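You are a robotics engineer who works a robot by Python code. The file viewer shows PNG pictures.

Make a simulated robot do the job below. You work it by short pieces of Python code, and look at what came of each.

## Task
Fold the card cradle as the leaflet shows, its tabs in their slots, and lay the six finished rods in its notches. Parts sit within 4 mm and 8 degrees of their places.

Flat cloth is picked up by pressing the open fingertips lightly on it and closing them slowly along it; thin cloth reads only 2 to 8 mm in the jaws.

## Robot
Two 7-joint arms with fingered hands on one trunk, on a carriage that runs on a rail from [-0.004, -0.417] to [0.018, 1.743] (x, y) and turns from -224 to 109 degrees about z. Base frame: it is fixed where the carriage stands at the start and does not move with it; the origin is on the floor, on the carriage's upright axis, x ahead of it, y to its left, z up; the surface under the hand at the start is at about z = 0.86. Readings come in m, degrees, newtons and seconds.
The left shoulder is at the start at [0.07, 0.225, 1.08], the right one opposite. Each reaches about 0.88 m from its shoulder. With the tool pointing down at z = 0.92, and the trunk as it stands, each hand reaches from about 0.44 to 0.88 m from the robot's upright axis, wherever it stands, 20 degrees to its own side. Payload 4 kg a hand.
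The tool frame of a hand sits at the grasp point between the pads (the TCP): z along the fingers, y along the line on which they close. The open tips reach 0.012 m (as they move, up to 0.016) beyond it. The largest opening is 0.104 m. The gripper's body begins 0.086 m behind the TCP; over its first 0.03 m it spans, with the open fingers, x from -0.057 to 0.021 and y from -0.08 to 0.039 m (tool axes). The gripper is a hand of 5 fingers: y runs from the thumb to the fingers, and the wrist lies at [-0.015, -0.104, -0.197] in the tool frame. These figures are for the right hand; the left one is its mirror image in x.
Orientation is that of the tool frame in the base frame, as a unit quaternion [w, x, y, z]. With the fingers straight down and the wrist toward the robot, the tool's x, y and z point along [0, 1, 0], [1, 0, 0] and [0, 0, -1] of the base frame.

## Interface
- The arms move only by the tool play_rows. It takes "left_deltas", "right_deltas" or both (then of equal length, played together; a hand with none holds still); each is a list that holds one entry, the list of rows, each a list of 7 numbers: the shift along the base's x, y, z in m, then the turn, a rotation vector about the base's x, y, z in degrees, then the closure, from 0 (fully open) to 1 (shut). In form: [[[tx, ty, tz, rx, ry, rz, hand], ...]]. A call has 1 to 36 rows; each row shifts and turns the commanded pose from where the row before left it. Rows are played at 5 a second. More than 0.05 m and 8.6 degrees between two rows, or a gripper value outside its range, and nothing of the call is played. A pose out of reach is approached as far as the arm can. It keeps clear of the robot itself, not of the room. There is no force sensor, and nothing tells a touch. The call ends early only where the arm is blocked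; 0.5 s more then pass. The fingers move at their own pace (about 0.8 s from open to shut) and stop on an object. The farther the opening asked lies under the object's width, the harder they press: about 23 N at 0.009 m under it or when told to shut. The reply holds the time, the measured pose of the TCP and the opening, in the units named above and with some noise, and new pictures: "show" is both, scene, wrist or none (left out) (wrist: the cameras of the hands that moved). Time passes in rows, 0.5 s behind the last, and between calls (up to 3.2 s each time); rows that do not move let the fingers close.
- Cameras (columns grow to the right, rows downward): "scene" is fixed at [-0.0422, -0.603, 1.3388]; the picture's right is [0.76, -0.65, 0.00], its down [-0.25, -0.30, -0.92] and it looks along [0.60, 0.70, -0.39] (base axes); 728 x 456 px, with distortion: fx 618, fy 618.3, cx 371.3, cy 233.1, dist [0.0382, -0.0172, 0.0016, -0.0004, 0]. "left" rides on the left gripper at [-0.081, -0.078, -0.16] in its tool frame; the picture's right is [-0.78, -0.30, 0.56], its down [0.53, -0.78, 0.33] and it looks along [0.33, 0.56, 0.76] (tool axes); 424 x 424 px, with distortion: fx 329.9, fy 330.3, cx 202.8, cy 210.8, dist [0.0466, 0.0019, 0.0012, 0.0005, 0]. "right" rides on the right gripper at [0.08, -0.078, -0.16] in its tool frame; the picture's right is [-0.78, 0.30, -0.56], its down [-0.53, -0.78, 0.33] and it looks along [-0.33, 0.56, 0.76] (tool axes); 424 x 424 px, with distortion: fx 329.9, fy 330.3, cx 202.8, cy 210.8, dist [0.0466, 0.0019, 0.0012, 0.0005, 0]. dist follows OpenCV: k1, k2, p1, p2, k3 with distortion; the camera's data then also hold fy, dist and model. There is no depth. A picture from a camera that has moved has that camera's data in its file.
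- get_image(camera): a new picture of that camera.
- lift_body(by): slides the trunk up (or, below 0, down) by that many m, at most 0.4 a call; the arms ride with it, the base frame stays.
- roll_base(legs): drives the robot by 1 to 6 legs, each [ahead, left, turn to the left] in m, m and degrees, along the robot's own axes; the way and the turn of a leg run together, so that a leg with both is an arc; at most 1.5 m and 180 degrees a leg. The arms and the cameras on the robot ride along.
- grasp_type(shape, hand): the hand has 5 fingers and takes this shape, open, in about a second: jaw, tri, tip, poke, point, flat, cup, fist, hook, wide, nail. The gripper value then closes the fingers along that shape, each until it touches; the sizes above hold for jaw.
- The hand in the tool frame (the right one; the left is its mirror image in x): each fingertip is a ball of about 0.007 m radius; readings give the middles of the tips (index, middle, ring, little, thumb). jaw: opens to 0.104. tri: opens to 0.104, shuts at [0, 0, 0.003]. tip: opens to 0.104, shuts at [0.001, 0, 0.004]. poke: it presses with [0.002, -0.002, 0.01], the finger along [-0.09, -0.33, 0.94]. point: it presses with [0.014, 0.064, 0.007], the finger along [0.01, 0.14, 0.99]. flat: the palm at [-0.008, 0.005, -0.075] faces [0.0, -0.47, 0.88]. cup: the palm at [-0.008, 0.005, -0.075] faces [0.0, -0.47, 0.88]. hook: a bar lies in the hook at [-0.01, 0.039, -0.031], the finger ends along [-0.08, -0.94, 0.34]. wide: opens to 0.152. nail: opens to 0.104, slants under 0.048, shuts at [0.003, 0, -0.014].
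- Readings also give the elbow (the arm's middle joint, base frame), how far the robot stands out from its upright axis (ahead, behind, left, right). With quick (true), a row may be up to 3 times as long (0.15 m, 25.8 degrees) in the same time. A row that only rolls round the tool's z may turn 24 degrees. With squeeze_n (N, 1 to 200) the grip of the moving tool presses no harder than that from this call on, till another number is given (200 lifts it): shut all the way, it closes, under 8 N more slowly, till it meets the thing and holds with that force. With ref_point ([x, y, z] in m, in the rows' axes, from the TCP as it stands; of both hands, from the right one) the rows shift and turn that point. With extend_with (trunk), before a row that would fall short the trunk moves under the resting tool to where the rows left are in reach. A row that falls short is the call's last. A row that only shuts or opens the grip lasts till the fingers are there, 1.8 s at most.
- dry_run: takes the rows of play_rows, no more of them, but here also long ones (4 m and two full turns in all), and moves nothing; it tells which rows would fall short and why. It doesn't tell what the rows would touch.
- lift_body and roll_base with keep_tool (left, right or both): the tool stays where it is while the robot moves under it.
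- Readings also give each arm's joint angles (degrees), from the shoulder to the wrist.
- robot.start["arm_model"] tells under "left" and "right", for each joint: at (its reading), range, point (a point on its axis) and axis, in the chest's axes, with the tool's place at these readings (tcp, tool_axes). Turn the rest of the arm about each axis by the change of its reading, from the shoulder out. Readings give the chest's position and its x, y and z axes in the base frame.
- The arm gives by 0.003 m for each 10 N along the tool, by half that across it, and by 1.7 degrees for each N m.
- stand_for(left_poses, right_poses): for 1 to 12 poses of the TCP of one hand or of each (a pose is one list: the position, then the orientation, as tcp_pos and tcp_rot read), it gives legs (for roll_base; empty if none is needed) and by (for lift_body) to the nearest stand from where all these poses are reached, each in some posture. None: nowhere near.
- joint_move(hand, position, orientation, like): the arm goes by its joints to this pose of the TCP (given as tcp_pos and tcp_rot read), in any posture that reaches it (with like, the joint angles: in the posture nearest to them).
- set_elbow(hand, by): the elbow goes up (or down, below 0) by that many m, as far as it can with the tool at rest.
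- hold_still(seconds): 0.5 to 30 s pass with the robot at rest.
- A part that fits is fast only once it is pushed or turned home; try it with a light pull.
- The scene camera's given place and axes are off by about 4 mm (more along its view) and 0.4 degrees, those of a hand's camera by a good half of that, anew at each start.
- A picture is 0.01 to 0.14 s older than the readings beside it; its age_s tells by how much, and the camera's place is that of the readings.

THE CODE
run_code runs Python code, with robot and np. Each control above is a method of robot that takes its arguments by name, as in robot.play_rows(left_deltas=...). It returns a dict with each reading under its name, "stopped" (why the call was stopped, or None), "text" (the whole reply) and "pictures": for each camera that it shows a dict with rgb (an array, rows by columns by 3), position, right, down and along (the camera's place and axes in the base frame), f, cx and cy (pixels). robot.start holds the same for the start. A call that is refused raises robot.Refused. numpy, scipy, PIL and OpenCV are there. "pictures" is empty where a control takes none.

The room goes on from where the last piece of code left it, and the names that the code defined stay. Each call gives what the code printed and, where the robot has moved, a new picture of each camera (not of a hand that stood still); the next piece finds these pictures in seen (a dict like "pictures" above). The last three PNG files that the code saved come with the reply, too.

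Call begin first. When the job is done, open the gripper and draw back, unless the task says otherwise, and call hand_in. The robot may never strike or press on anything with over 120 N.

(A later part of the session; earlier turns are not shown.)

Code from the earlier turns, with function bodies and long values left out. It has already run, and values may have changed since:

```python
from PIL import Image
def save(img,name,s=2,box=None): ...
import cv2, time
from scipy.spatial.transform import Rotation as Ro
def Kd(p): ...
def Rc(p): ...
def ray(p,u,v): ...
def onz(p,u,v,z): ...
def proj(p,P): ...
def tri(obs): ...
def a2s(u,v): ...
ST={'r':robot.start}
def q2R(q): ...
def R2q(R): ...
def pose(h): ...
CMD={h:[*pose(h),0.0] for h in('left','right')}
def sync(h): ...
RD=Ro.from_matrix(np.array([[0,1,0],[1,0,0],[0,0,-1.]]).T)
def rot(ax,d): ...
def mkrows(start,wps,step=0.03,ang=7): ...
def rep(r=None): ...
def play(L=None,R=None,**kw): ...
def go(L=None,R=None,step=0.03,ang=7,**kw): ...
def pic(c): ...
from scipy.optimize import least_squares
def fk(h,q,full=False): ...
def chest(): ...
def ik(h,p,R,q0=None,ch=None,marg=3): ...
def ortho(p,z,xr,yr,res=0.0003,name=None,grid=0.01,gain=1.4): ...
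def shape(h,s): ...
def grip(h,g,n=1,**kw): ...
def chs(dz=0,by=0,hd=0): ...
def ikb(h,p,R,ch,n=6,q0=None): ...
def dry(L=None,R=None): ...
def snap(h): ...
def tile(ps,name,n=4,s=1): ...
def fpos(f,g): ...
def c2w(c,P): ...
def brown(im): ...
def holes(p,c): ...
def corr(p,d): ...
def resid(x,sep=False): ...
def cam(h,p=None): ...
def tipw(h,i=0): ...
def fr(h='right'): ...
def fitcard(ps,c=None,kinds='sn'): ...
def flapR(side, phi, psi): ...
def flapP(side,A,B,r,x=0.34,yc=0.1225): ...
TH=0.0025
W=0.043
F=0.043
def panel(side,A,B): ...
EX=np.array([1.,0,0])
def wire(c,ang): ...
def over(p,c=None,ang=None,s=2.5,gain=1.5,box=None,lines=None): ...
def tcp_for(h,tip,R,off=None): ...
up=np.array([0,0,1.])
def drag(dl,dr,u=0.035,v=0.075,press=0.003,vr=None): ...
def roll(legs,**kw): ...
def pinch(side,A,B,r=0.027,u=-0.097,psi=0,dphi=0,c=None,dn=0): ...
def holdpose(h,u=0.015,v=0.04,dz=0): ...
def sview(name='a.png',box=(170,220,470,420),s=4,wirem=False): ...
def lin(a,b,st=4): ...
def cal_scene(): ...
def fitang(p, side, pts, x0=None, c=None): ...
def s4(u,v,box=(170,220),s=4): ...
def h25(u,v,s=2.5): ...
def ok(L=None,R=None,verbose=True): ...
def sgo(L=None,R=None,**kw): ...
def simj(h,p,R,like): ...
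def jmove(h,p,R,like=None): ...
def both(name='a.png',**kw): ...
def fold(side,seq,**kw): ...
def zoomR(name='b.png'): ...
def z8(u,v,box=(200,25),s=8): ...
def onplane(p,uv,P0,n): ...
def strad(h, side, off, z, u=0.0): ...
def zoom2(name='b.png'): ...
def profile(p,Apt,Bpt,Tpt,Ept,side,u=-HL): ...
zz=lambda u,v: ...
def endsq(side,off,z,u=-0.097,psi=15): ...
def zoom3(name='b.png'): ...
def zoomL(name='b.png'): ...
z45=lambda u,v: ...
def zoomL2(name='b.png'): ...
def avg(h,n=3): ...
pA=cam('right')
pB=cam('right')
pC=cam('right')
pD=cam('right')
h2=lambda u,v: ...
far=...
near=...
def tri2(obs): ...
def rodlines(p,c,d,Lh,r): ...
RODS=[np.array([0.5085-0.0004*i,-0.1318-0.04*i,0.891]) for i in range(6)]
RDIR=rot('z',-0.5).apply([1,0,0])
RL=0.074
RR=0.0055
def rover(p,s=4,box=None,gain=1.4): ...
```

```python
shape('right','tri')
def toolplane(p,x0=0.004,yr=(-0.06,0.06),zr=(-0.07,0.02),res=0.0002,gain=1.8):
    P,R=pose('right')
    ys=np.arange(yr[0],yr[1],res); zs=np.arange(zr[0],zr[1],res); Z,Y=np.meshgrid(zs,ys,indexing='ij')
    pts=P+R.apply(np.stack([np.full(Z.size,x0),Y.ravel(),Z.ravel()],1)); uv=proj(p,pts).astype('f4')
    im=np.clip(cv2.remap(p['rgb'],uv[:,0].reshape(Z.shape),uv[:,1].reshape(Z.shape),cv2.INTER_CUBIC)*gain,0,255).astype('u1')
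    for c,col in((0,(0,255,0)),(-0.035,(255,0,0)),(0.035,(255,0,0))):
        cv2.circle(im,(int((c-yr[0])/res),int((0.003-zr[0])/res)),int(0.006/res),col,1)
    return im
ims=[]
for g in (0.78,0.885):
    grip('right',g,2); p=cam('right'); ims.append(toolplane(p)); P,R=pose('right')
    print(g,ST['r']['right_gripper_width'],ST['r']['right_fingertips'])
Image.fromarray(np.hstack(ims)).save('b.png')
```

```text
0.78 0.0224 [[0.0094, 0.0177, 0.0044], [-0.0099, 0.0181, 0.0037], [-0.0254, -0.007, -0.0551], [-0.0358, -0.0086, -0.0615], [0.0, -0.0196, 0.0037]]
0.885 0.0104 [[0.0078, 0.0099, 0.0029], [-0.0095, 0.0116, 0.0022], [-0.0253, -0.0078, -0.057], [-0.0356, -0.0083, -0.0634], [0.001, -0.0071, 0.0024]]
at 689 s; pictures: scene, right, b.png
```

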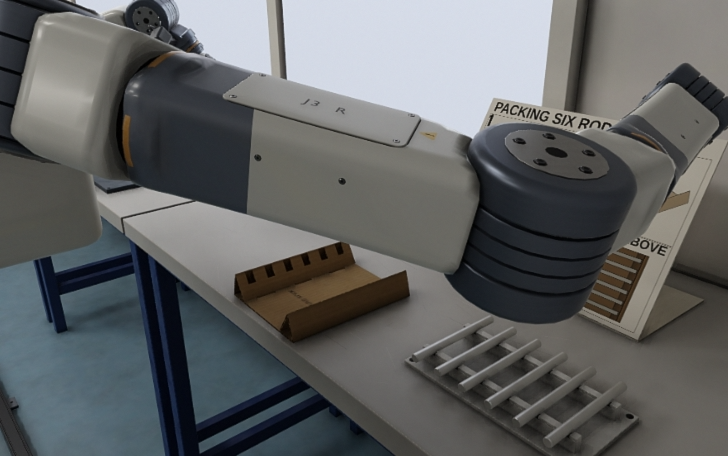

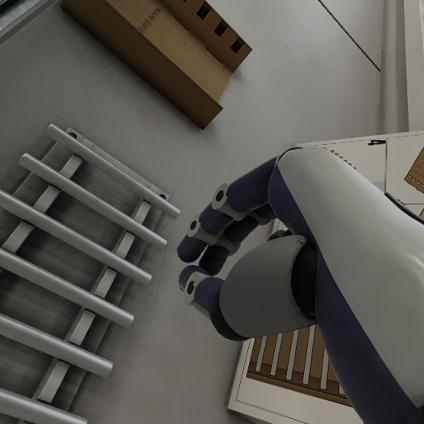

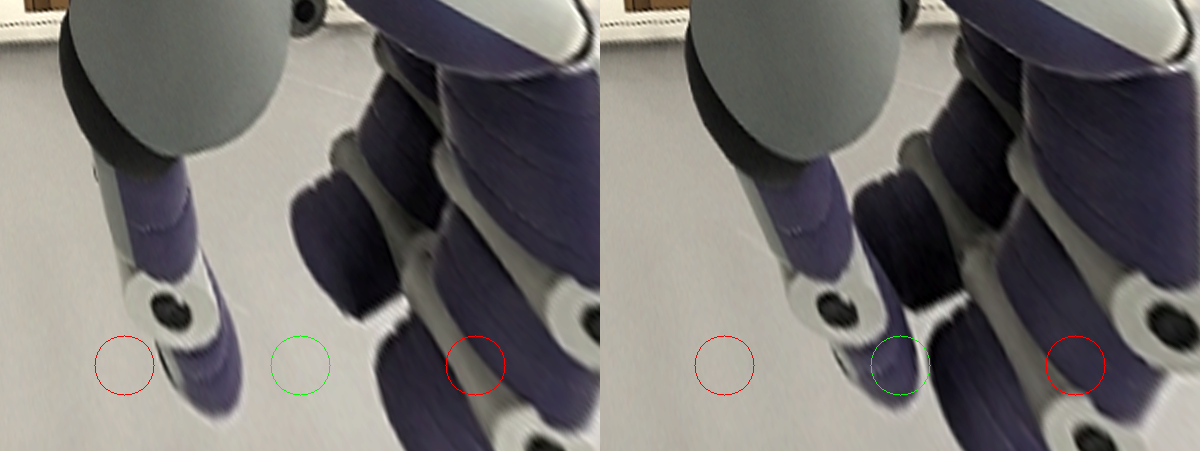

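```python
def camtool(h):
    p=cam(h); P,R=pose(h); return R.inv().apply(np.array(p['position'])-P), R.inv().as_matrix()@Rc(p)
CT={h:camtool(h) for h in('left','right')}; print(CT)
def lookat(h,C,T,uv,Rnom):
    cp,cR=CT[h]; d=cR@np.array([(uv[0]-202.8)/330,(uv[1]-210.8)/330,1]); d/=np.linalg.norm(d)
    w=np.array(T)-np.array(C); w/=np.linalg.norm(w); a=Rnom.apply(d); ax=np.cross(a,w); an=np.arctan2(np.linalg.norm(ax),a@w)
    R=Ro.from_rotvec(ax/np.linalg.norm(ax)*an)*Rnom
    return np.array(C)-R.apply(cp),R
pL,RL_=lookat('left',[0.45,0.47,1.12],[0.47,0.10,0.96],(300,130),rot('z',-70)*RD); print(pL,RL_.as_matrix().round(2), pL+RL_.apply([0.015,-0.104,-0.197]))
print(ik('left',pL,RL_)); print(ok(L=[(pL,RL_)]))
grip('right',0.82,1)
sgo(R=[(np.array([0.50,-0.05,1.02]),rot('z',45)*RD),(np.array([0.47,0.10,1.0]),RD)]); rep()
```

```text
{'left': (array([-0.0802, -0.08  , -0.1615]), array([[-0.7737,  0.5413,  0.3292],
       [-0.3015, -0.7716,  0.5601],
       [ 0.5572,  0.3341,  0.7602]])), 'right': (array([ 0.0816, -0.0773, -0.1621]), array([[-0.7772, -0.5295, -0.34  ],
       [ 0.2914, -0.7818,  0.5512],
       [-0.5577,  0.3293,  0.762 ]]))}
[0.5341 0.3353 1.0029] [[ 0.97  0.22 -0.07]
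 [ 0.16 -0.86 -0.49]
 [-0.17  0.46 -0.87]] [0.54   0.5227 1.1242]
(array([ 38.148 ,  50.134 , -34.0931,  79.6863, 121.2619, -76.4364, -67.8727]), np.float64(5.383534949483917e-05))
True
left [0.4719 0.3785 1.0806] err mm [-0.1 -1.8  1.5] deg [0.3 0.  0. ] w 0.0561 J [33.2, 70.5, -24.5, 125.1, 73.8, -71.2, 13.5]
right [0.4713 0.0986 1.0002] err mm [ 1.3 -1.4  0.2] deg [ 0.2  0.2 -0.3] w 0.0195 J [63.4, 20.8, -78.4, 118.5, 30.8, -101.8, 84.7]
t 692.8 stopped None
at 693 s; pictures: scene, right
```

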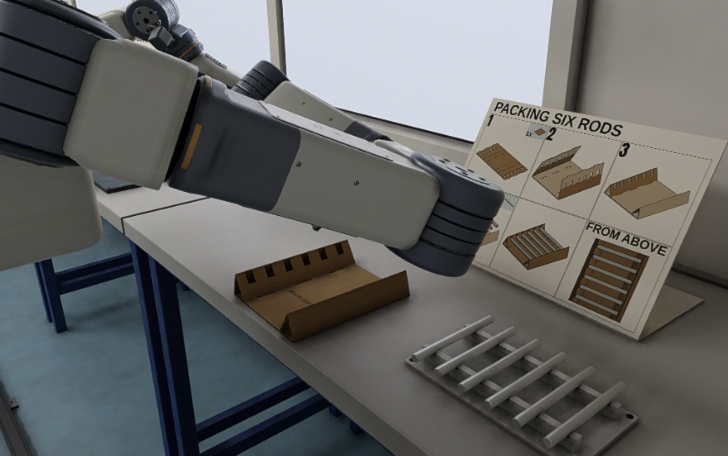

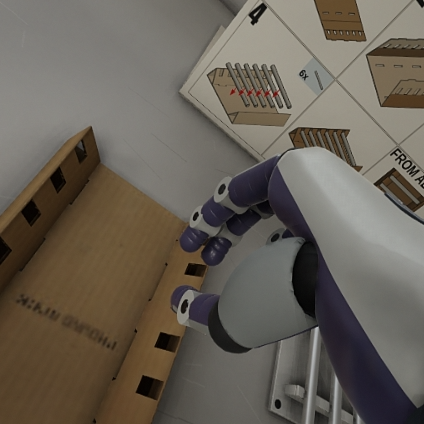

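```python
shape('left','fist')
sgo(L=[(pL,RL_)]); rep()
pl=cam('left'); pr=cam('right')
CARD=np.array([0.471,0.119,0.8636,-2.0]); ANG=[[105,134],[105,134]]
Image.fromarray(over(pl,s=3,gain=1.5)).save('a.png'); Image.fromarray(over(pr,s=3,gain=1.5)).save('b.png')
print(W,F)
```

```text
left [0.5332 0.3337 1.0034] err mm [-0.9 -1.6  0.5] deg [-0.1 -0.3 -0.2] w 0.0001 J [34.3, 45.2, -24.0, 79.9, 114.1, -81.7, -65.0]
right [0.4711 0.0988 1.0004] err mm [ 1.1 -1.2  0.4] deg [ 0.1 -0.1  0. ] w 0.0195 J [63.5, 20.9, -78.5, 118.6, 30.7, -101.8, 84.5]
t 696.9 stopped None
0.043 0.043
at 697 s; pictures: scene, left, a.png, b.png
```

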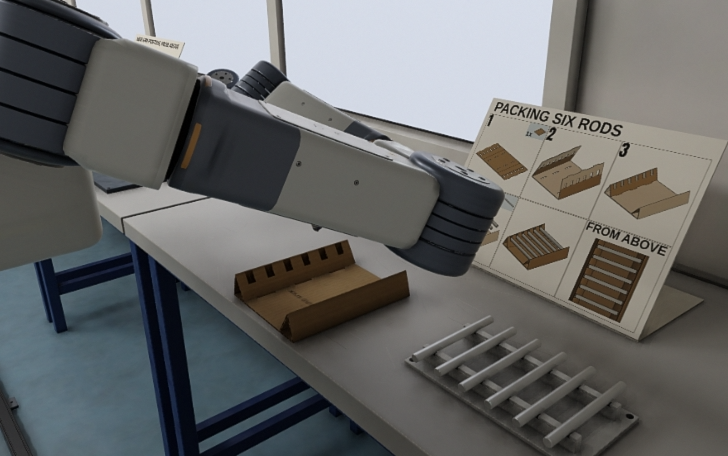

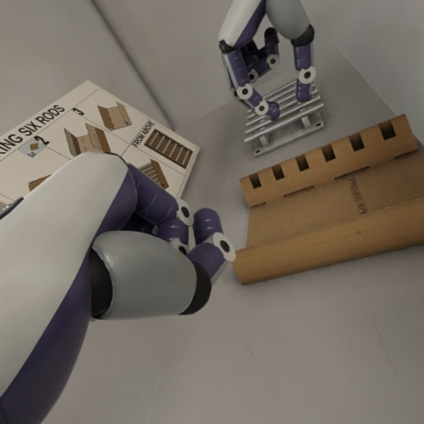

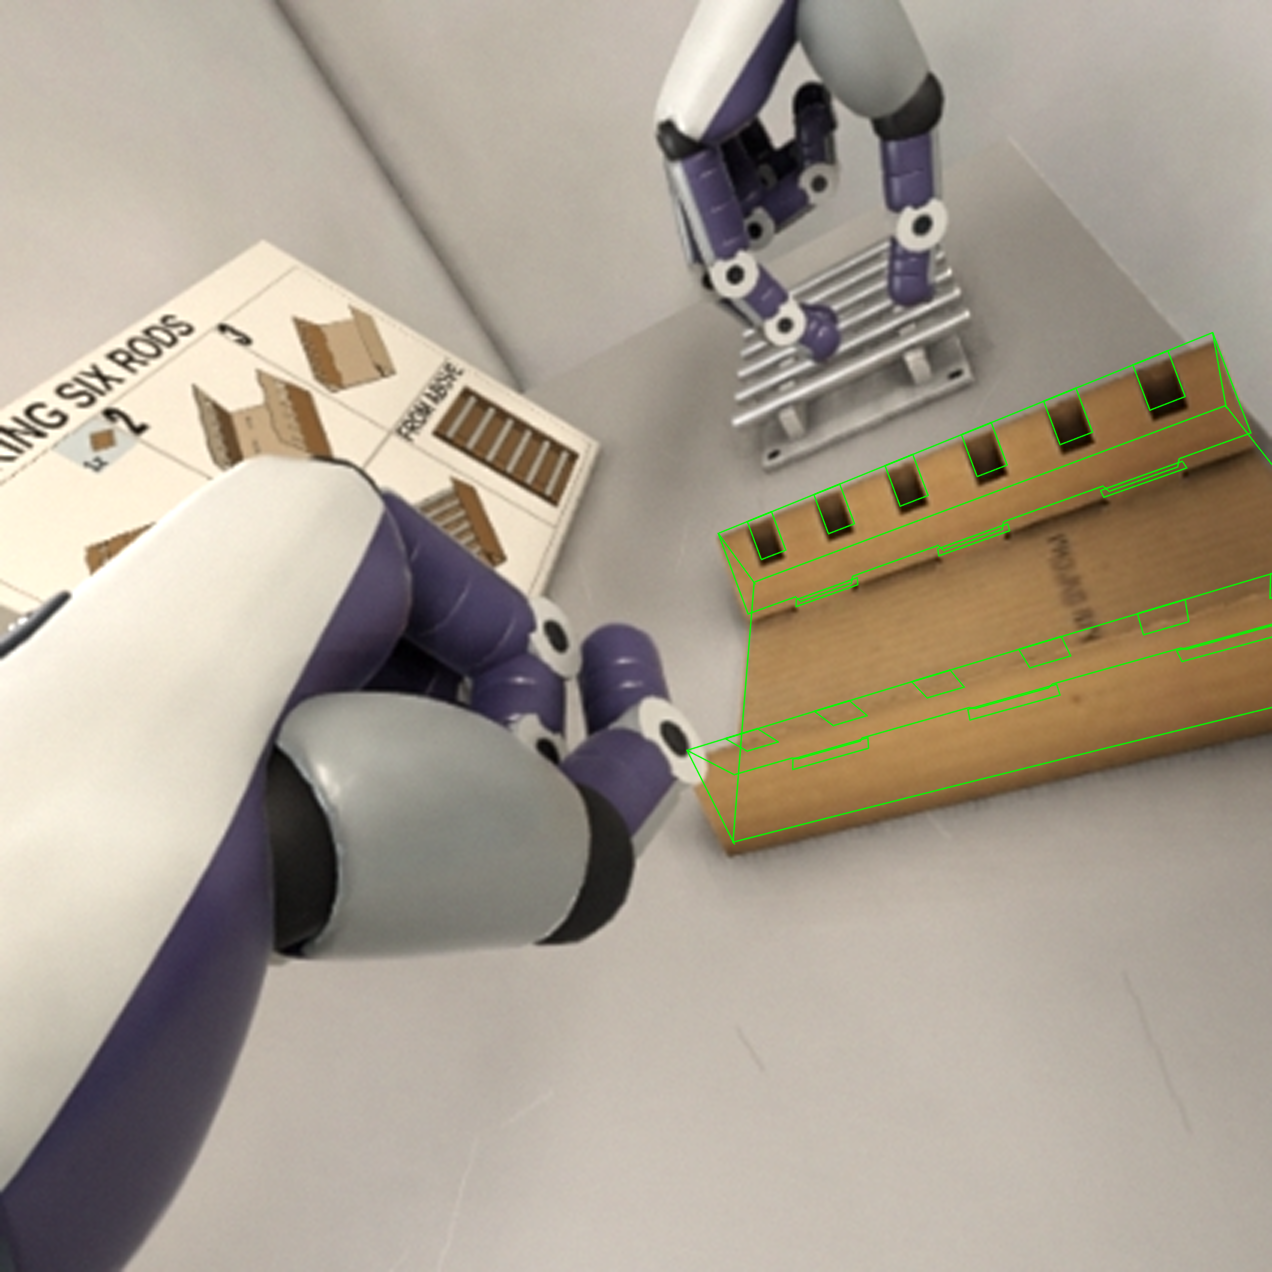

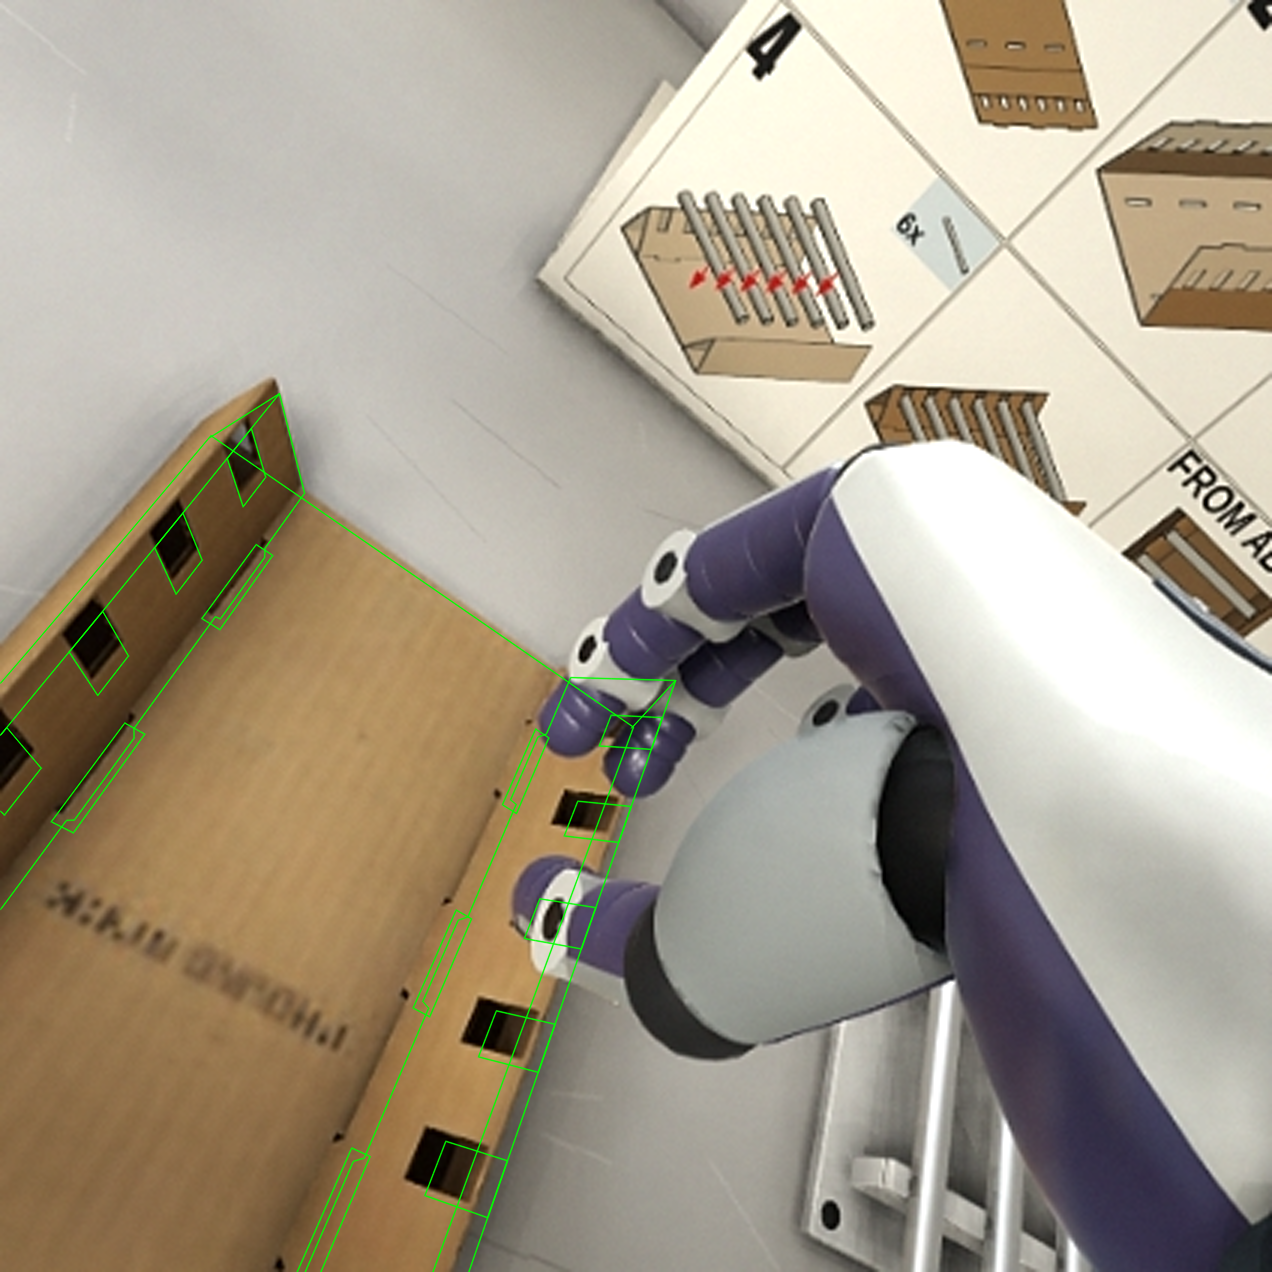

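```python
from scipy.ndimage import map_coordinates, gaussian_filter1d
GEO=dict(A=[105.,105.],B=[134.,134.],D=0.020,hw=0.0065,W=0.043)
NU=(np.arange(6)-2.5)*0.035
def fpt(c,geo,s,u,r,t=-0.5):
    i=0 if s<0 else 1
    o,dw,df,nw,nf=panel(s,geo['A'][i],geo['B'][i])
    u=np.atleast_1d(u); r=np.atleast_1d(r)
    return c2w(c,o+geo['W']*dw+t*TH*nf+u[:,None]*EX+r[:,None]*df)
def edges(geo):
    E=[]
    for s in(-1,1):
        for u in NU:
            for r in(0.007,0.011,0.015):
                E.append((s,u,-1,r,1,0)); E.append((s,u,1,r,-1,0))
            for a in(-0.45,0,0.45): E.append((s,u,a,None,0,-1))
    return E
def epts(c,geo,E,d=0):
    out=np.zeros((len(E),3))
    for s in(-1,1):
        I=[i for i,e in enumerate(E) if e[0]==s]
        if I: out[I]=fpt(c,geo,s,np.array([E[i][1]+E[i][2]*geo['hw']+d*E[i][4] for i in I]),np.array([(geo['D'] if E[i][3] is None else E[i][3])+d*E[i][5] for i in I]))
    return out
def findedges(p,c,geo,rng=0.004):
    E=edges(geo); rgb=p['rgb'].astype(float); ds=np.arange(-rng-0.002,rng+0.00201,0.0002); H,Wd=rgb.shape[:2]
    UV=np.stack([proj(p,epts(c,geo,E,d)) for d in ds],1); obs=[]
    P0=epts(c,geo,E)
    for k,e in enumerate(E):
        i=0 if e[0]<0 else 1; nf=rot('z',c[3]).apply(-panel(e[0],geo['A'][i],geo['B'][i])[4]); w=np.array(p['position'])-P0[k]; w/=np.linalg.norm(w)
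        if w@nf<0.25 or (P0[k]-p['position'])@Rc(p)[:,2]<0.05: continue
        uv=UV[k]
        if uv.min()<2 or uv[:,0].max()>Wd-3 or uv[:,1].max()>H-3: continue
        col=np.stack([map_coordinates(rgb[...,j],[uv[:,1],uv[:,0]],order=1) for j in range(3)],1); lum=col[:,0]
        g=-gaussian_filter1d(lum,1.5,order=1); g[:10]=0; g[-10:]=0; j=int(np.argmax(g))
        if j<=10 or j>=len(ds)-11: continue
        o=col[j-9:j-4].mean(0); inn=col[j+4:j+9].mean(0)
        if not((o[0]-o[2])/(o.sum()+1e-6)>0.14 and inn[0]<0.62*o[0] and inn[0]>=inn[2]-2): continue
        f=(g[j-1]-g[j+1])/(2*(g[j-1]-2*g[j]+g[j+1])); q=uv[j]+f*(uv[j+1]-uv[j-1])/2
        t=epts(c,geo,[(e[0],e[1]+(0.001 if e[3] is None else 0),e[2],None if e[3] is None else e[3]+0.001,0,0)]); t=proj(p,t)[0]-proj(p,P0[k:k+1])[0]; n=np.array([-t[1],t[0]])/np.linalg.norm(t)
        obs.append((e,q,n))
    return obs
def fitcr(ps,c=None,geo=None,free=False,rng=0.004,verbose=True):
    c=np.array(CARD if c is None else c,float); geo=dict(GEO if geo is None else geo)
    for it,rg in enumerate((rng,0.003,0.002)):
        ob=[(p,findedges(p,c,geo,rg)) for p in ps]; ob=[o for o in ob if len(o[1])>3]
        def un(x):
            g=dict(geo)
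            if free: g['A']=[x[3],x[4]]; g['B']=[x[5],x[5]]; g['D']=x[6]; g['hw']=x[7]
            return np.array([x[0],x[1],c[2],x[2]]),g
        def f(x):
            cc,g=un(x); r=[((proj(p,epts(cc,g,[o[0] for o in O]))-np.array([o[1] for o in O]))*np.array([o[2] for o in O])).sum(1) for p,O in ob]
            if free: r.append([(x[5]-134)*1.0,(x[3]-105)*.5,(x[4]-105)*.5])
            return np.concatenate(r)
        x0=[c[0],c[1],c[3]]+([*geo['A'],geo['B'][0],geo['D'],geo['hw']] if free else [])
        s=least_squares(f,x0,x_scale=[1e-3,1e-3,1]+([1,1,1,1e-3,1e-3] if free else []),loss='soft_l1',f_scale=0.5); c,geo=un(s.x)
    if verbose: print('cradle',c,[(sum(o[0][0]<0 for o in O),sum(o[0][0]>0 for o in O)) for _,O in ob],'med',np.median(abs(s.fun)).round(2),geo if free else '')
    return (c,geo) if free else c
def nlines(c=None,geo=None):
    c=CARD if c is None else c; geo=geo or GEO; L=[]
    for s in(-1,1):
        for u in NU: L.append(fpt(c,geo,s,u+geo['hw']*np.array([-1,-1,1,1]),np.array([0,geo['D'],geo['D'],0])))
    return L
c0=np.array([0.473,0.1225,0.8636,-2.0])
for p in(pl,pr): fitcr([p],c0,rng=0.005)
VS=[pl,pr]
for P,R in(([0.42,0.08,0.97],RD),([0.50,0.02,0.98],rot('z',-10)*RD),([0.44,0.13,0.94],RD)):
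    sgo(R=[(np.array(P),R)]); p=cam('right'); VS.append(p); fitcr([p],c0,rng=0.005)
cF,gF=fitcr(VS,c0,free=True)
Image.fromarray(np.hstack([over(p,s=2.2,gain=1.5,lines=nlines(cF,gF)) for p in VS[2:4]])).save('a.png')
Image.fromarray(np.hstack([over(p,s=2.2,gain=1.5,lines=nlines(cF,gF)) for p in (VS[4],VS[0])])).save('b.png')
```

```text
cradle [ 0.4735  0.1268  0.8636 -3.2893] [(54, 0)] med 0.32 
cradle [ 0.473   0.1241  0.8636 -2.7566] [(27, 29)] med 0.33 
cradle [ 0.4731  0.1222  0.8636 -2.833 ] [(30, 34)] med 0.43 
cradle [ 0.4724  0.1232  0.8636 -2.8344] [(42, 0)] med 0.14 
cradle [ 0.4726  0.1229  0.8636 -2.3166] [(14, 44)] med 0.42 
cradle [ 0.4731  0.1231  0.8636 -2.6753] [(54, 0), (27, 19), (28, 26), (42, 0), (19, 46)] med 0.39 {'A': [np.float64(101.51631916974554), np.float64(104.28681524868814)], 'B': [np.float64(136.86174514744204), np.float64(136.86174514744204)], 'D': np.float64(0.023960045163741936), 'hw': np.float64(0.006471799857808847), 'W': 0.043}
at 701 s; pictures: scene, right, a.png, b.png
```

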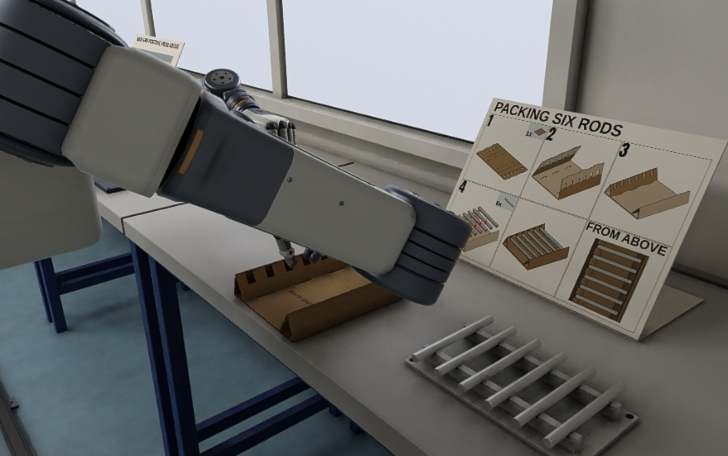

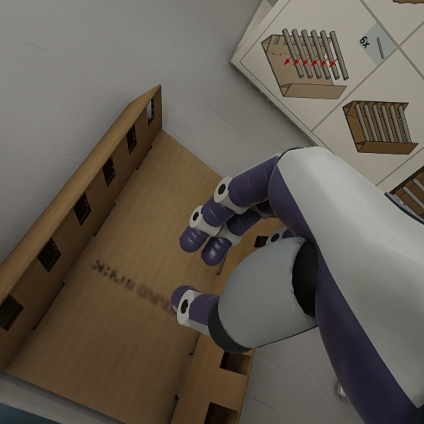

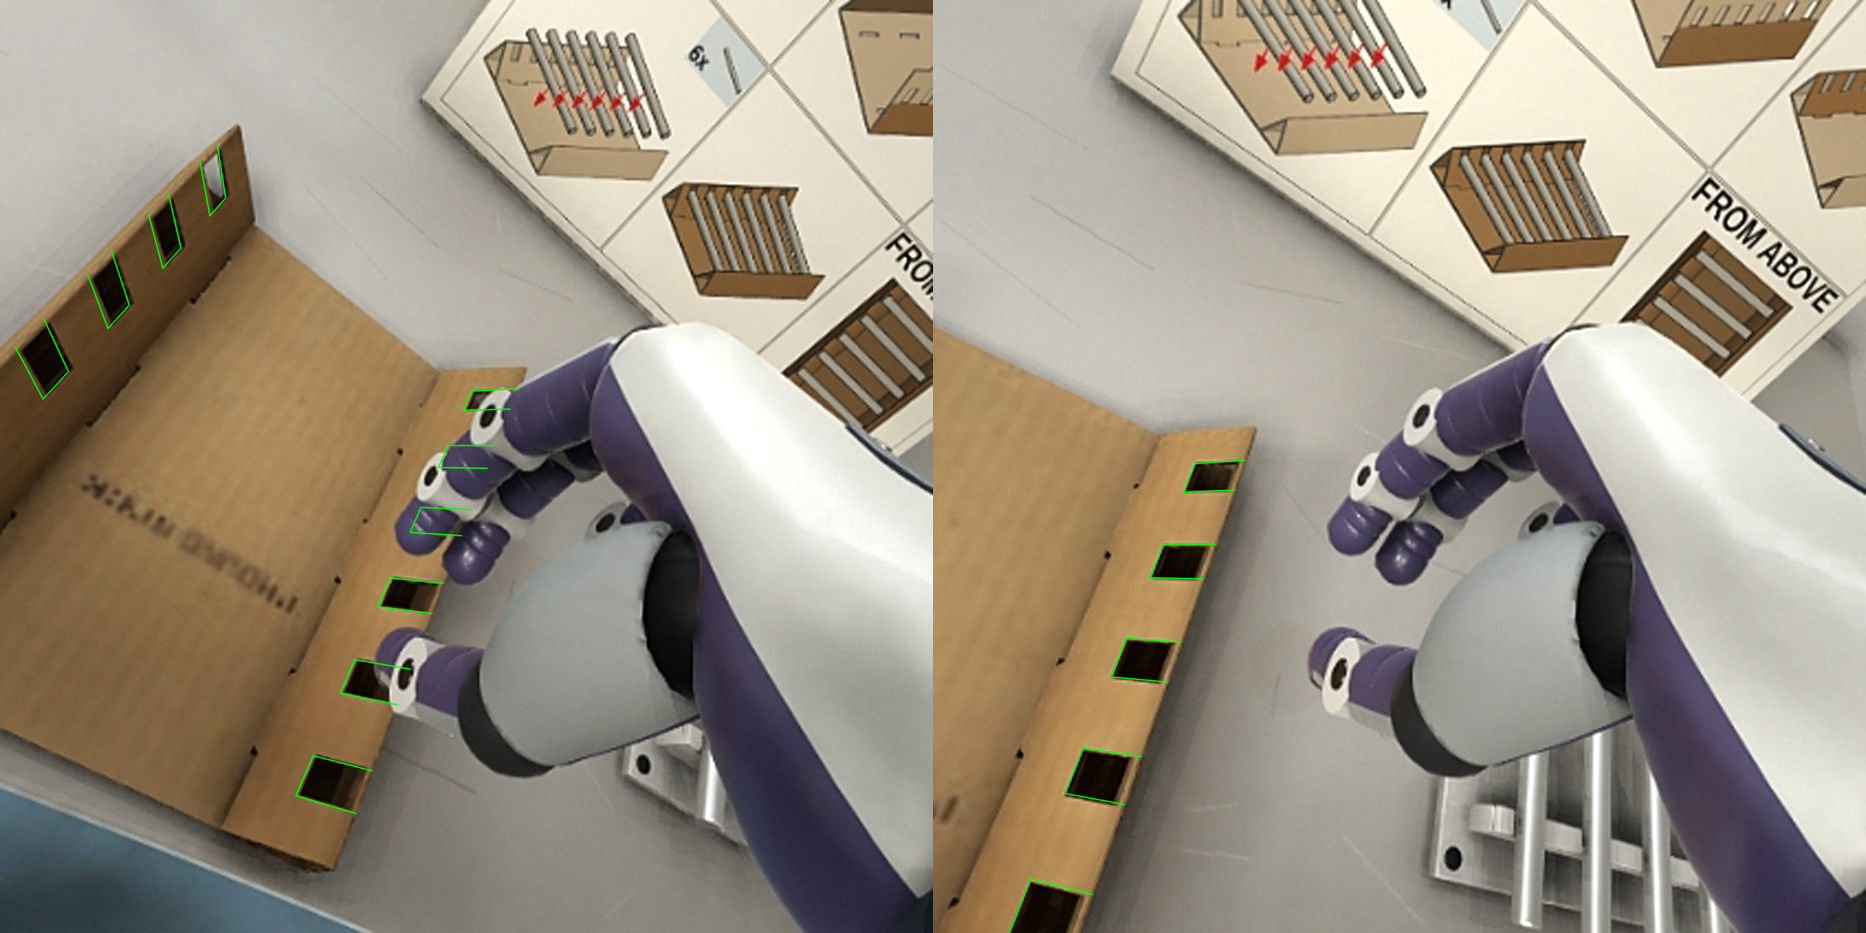

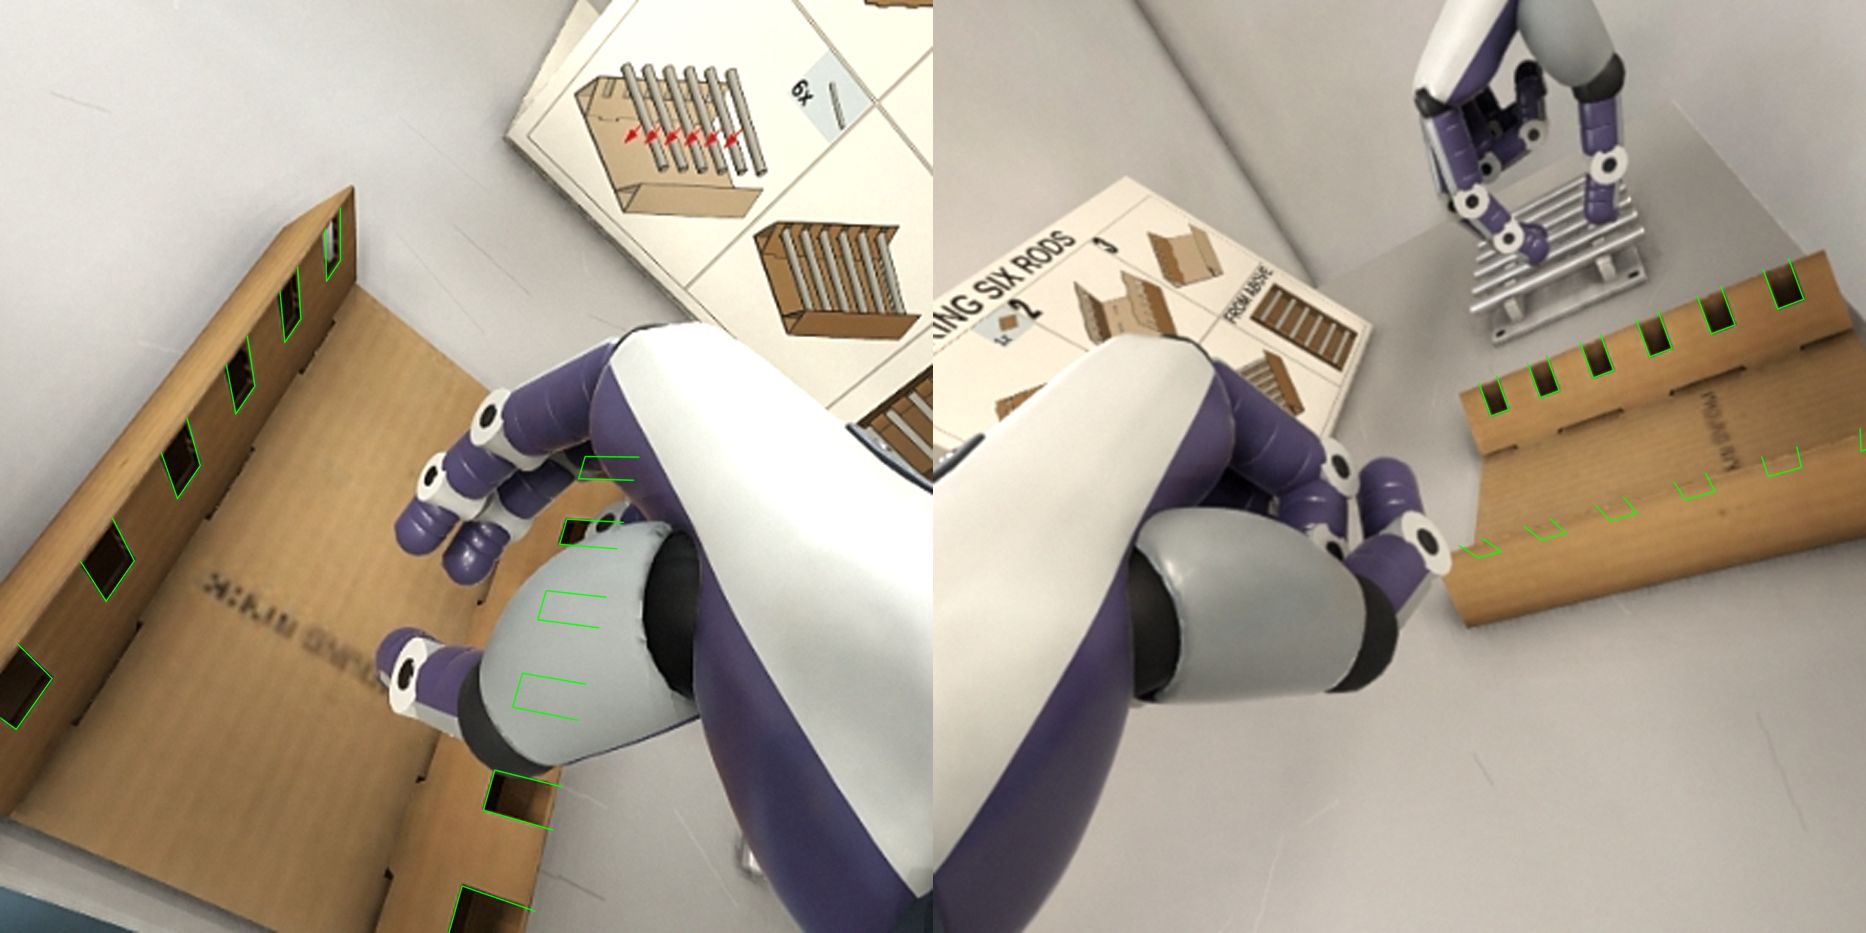

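```python
CARD=cF; GEO=gF
def w2c(P): return rot('z',-CARD[3]).apply(np.array(P)-CARD[:3])
for s in(-1,1): print(s,w2c(fpt(CARD,GEO,s,0.,GEO['D'])).round(4),w2c(fpt(CARD,GEO,s,0.,0.)).round(4))
RR=0.006
RPICK=rot('z',89.5)*RD
def pickpose(i,dz=0): return RODS[i]-RPICK.apply([-0.001,0,0.003])+dz*up
grip('right',0.77,1)
sgo(R=[(np.array([0.45,0.10,0.99]),RD),(np.array([0.50,-0.05,1.0]),rot('z',55)*RD),(pickpose(0,0.05),RPICK)]); rep()
sgo(R=[(pickpose(0,0.02),RPICK)],step=0.01); rep()
p=cam('right'); Image.fromarray(rover(p,3.2,(0,100,330,424))).save('a.png'); print(ST['r']['right_fingertips'])
```

```text
-1 [[-0.     -0.0678  0.0211]] [[-0.     -0.0804  0.0415]]
1 [[-0.      0.0667  0.02  ]] [[0.     0.0783 0.041 ]]
left [0.5334 0.3338 1.0032] err mm [-0.7 -1.5  0.3] deg [ 0.  -0.1 -0. ] w 0.0001 J [34.2, 45.3, -24.1, 79.9, 114.0, -81.6, -65.0]
right [ 0.5051 -0.1359  0.944 ] err mm [-2.4 -4.1  0. ] deg [0.5 0.1 0. ] w 0.024 J [62.3, 57.6, -74.9, 93.1, 108.9, -63.2, -65.4]
t 705.1 stopped None
left [0.5334 0.3337 1.0032] err mm [-0.7 -1.6  0.3] deg [-0.  -0.2 -0.1] w 0.0001 J [34.2, 45.3, -24.1, 79.9, 114.0, -81.6, -65.0]
right [ 0.5076 -0.134   0.9117] err mm [ 0.1 -2.2 -2.3] deg [ 0.3  0.1 -0.2] w 0.024 J [59.3, 55.9, -75.4, 90.5, 107.9, -60.9, -67.8]
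t 706.1 stopped None
[[0.0091, 0.0193, 0.0036], [-0.0087, 0.0186, 0.0044], [-0.0256, -0.0077, -0.0544], [-0.0374, -0.0082, -0.0618], [-0.0002, -0.0201, 0.0038]]
at 706 s; pictures: scene, right, a.png
```

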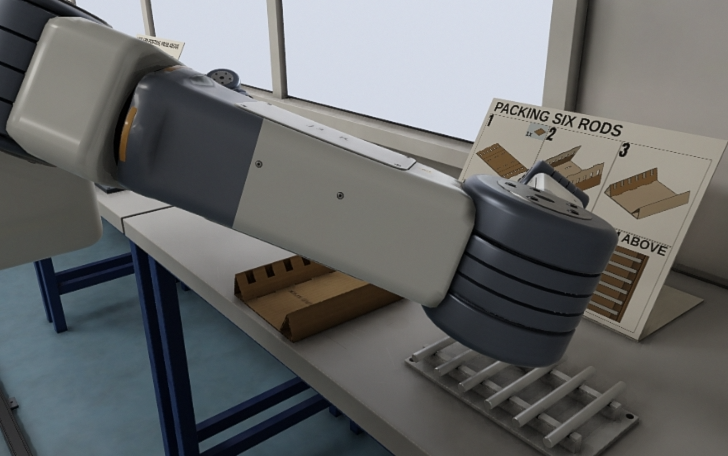

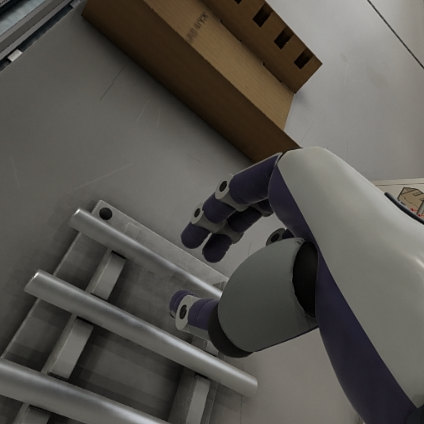

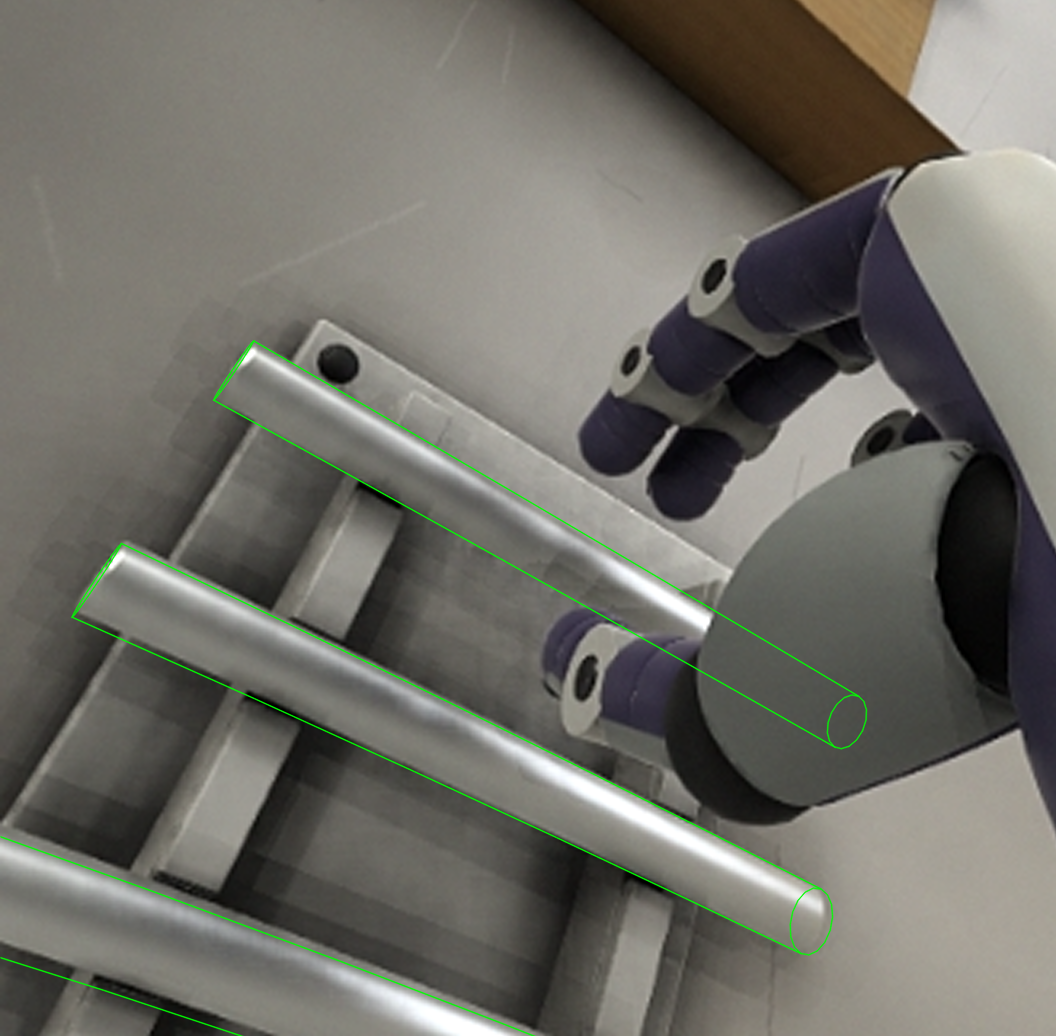

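```python
def mpose(h,n=2):
    Ps=[];Rs=[]
    for _ in range(n):
        r=robot.get_image(camera=h) if False else None
        P,R=pose(h); Ps.append(P); Rs.append(R)
    return Ps[-1],Rs[-1]
def servo(P,R,h='right',tol=0.0007,n=4,gain=0.8,mask=(1,1,1),lim=0.006):
    for k in range(n):
        p,r=pose(h); e=(np.array(P)-p)*np.array(mask); ev=(R*r.inv()).as_rotvec(degrees=True)
        if np.abs(e).max()<tol and np.linalg.norm(ev)<0.45: break
        tp=CMD[h][0]+gain*e; d=tp-np.array(P); d=np.where(np.array(mask)>0,np.clip(d,-lim,lim),d); tp=np.array(P)+d
        tr=Ro.from_rotvec(0.6*ev,degrees=True)*CMD[h][1] if np.linalg.norm(ev)>=0.45 else None
        go(**{('R' if h=='right' else 'L'):[(tp,tr,None,1),(None,None,None,1)]})
    p,r=pose(h); print('servo',k,((p-P)*1000).round(1),(r*R.inv()).as_rotvec(degrees=True).round(1),'cmd off',((CMD[h][0]-P)*1000).round(1))
servo(pickpose(0,0.02),RPICK)
go(R=[(CMD['right'][0]-0.02*up,None)],step=0.007); servo(pickpose(0),RPICK)
p0=cam('right')
grip('right',1.0,1,squeeze_n=12); grip('right',1.0,1); rep(); print(ST['r']['right_fingertips'])
p=cam('right'); Image.fromarray(np.hstack([rover(p0,2.8,(0,120,320,424)),rover(p,2.8,(0,120,320,424))])).save('a.png')
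```

```text
servo 2 [-0.1 -0.4  0.7] [ 0.2  0.1 -0.1] cmd off [0.7 3.  0.8]
servo 2 [ 0.2 -0.3 -0.1] [ 0.3  0.1 -0.2] cmd off [-0.3  3.6  0.2]
left [0.5343 0.3355 1.0029] err mm [ 0.2  0.2 -0. ] deg [-0.  -0.2 -0.1] w 0.0001 J [34.1, 45.2, -24.1, 79.7, 114.0, -81.6, -65.3]
right [ 0.5075 -0.1316  0.894 ] err mm [ 0.3 -3.4 -0.2] deg [ 0.3  0.1 -0.3] w 0.0061 J [58.5, 54.7, -77.0, 88.5, 108.1, -58.9, -69.7]
t 711.1 stopped None
[[0.0093, 0.0091, 0.004], [-0.0078, 0.0089, 0.0041], [-0.0249, -0.0058, -0.0643], [-0.036, -0.0068, -0.0692], [0.0004, -0.0124, 0.003]]
at 711 s; pictures: scene, right, a.png
```

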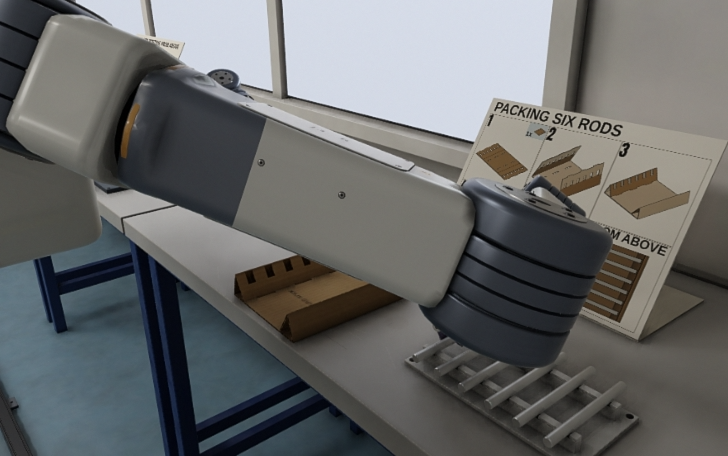

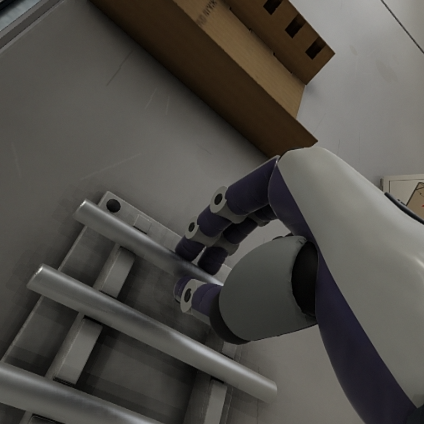

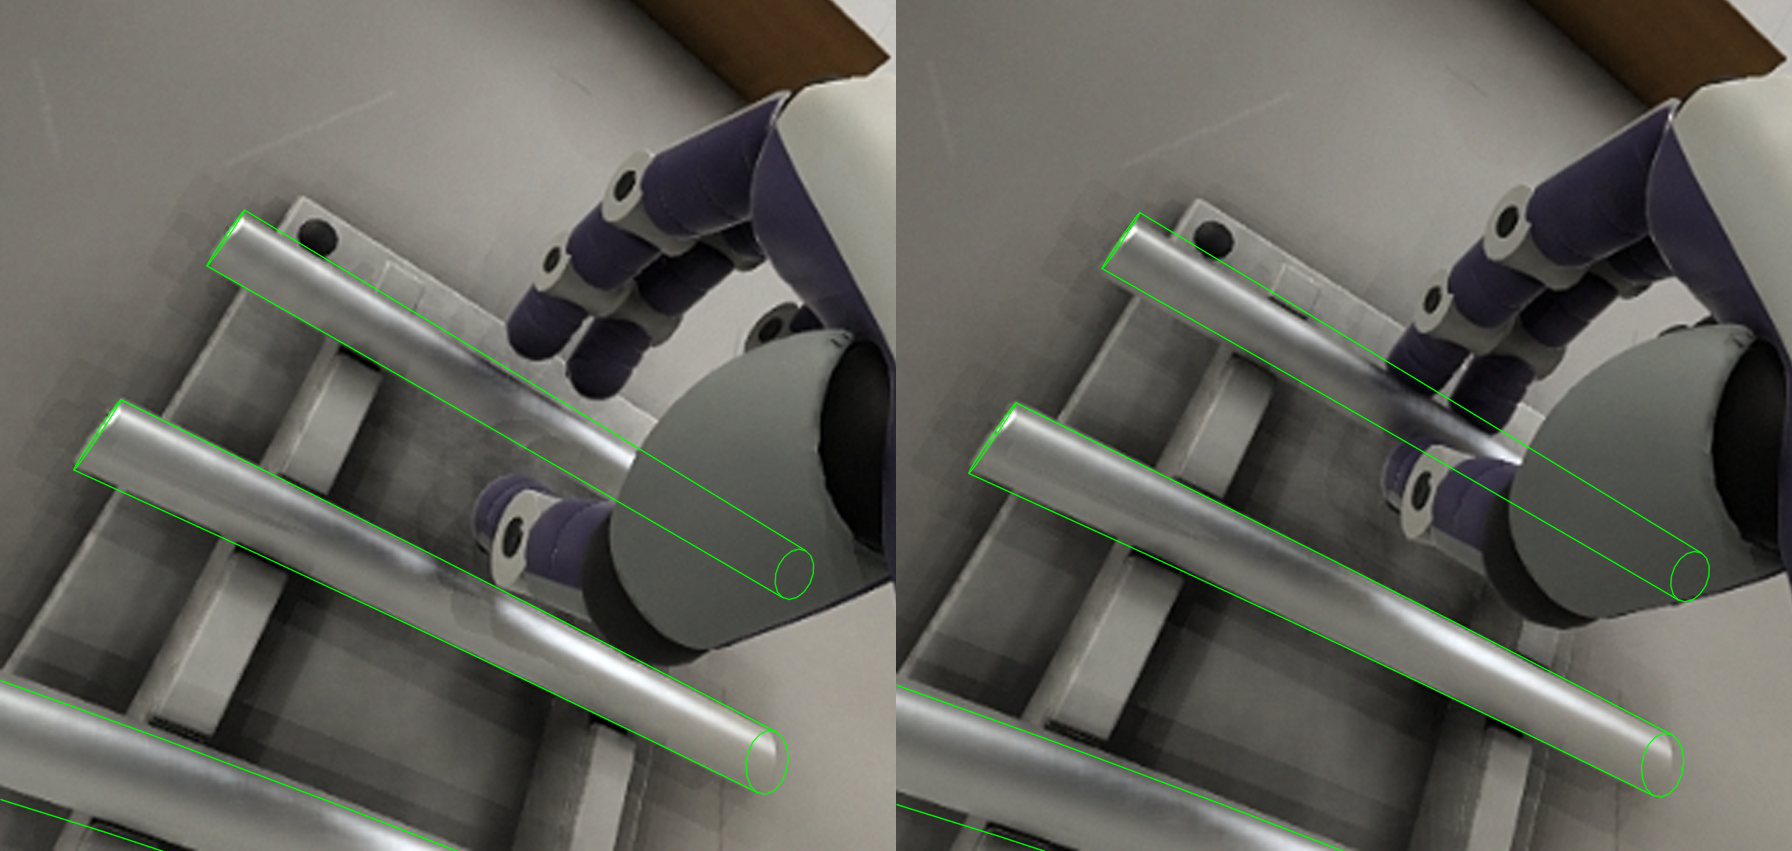

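```python
go(R=[(CMD['right'][0]+0.016*up,None)],step=0.004); go(R=[(CMD['right'][0]+0.05*up,None)],step=0.012); rep(); print(ST['r']['right_fingertips'])
p=cam('right')
HELD=dict(c=np.array([-0.001,-0.0015,0.003]),d=np.array([1.,0,0]))
def heldw(H=None):
    H=H or HELD; P,R=pose('right'); return P+R.apply(H['c']),R.apply(H['d'])
def hover(p,s=3,box=None,gain=1.5,n=False): return over(p,s=s,gain=gain,box=box,lines=rodlines(p,*heldw(),RL,RR)+(nlines() if n else []))
Image.fromarray(hover(p,5,(40,170,290,350))).save('a.png')
```

```text
left [0.5344 0.3353 1.0029] err mm [ 0.3 -0.  -0. ] deg [-0.  -0.2 -0.1] w 0.0001 J [34.1, 45.2, -24.1, 79.7, 114.0, -81.6, -65.3]
right [ 0.5078 -0.1317  0.9597] err mm [ 0.6 -3.5 -0.5] deg [ 0.3  0.1 -0.2] w 0.006 J [63.3, 57.5, -74.0, 94.0, 108.5, -64.4, -63.4]
t 713.9 stopped None
[[0.0093, 0.0091, 0.004], [-0.0085, 0.0091, 0.0034], [-0.0247, -0.005, -0.0652], [-0.037, -0.0064, -0.0699], [0.0004, -0.0124, 0.003]]
at 714 s; pictures: scene, right, a.png
```

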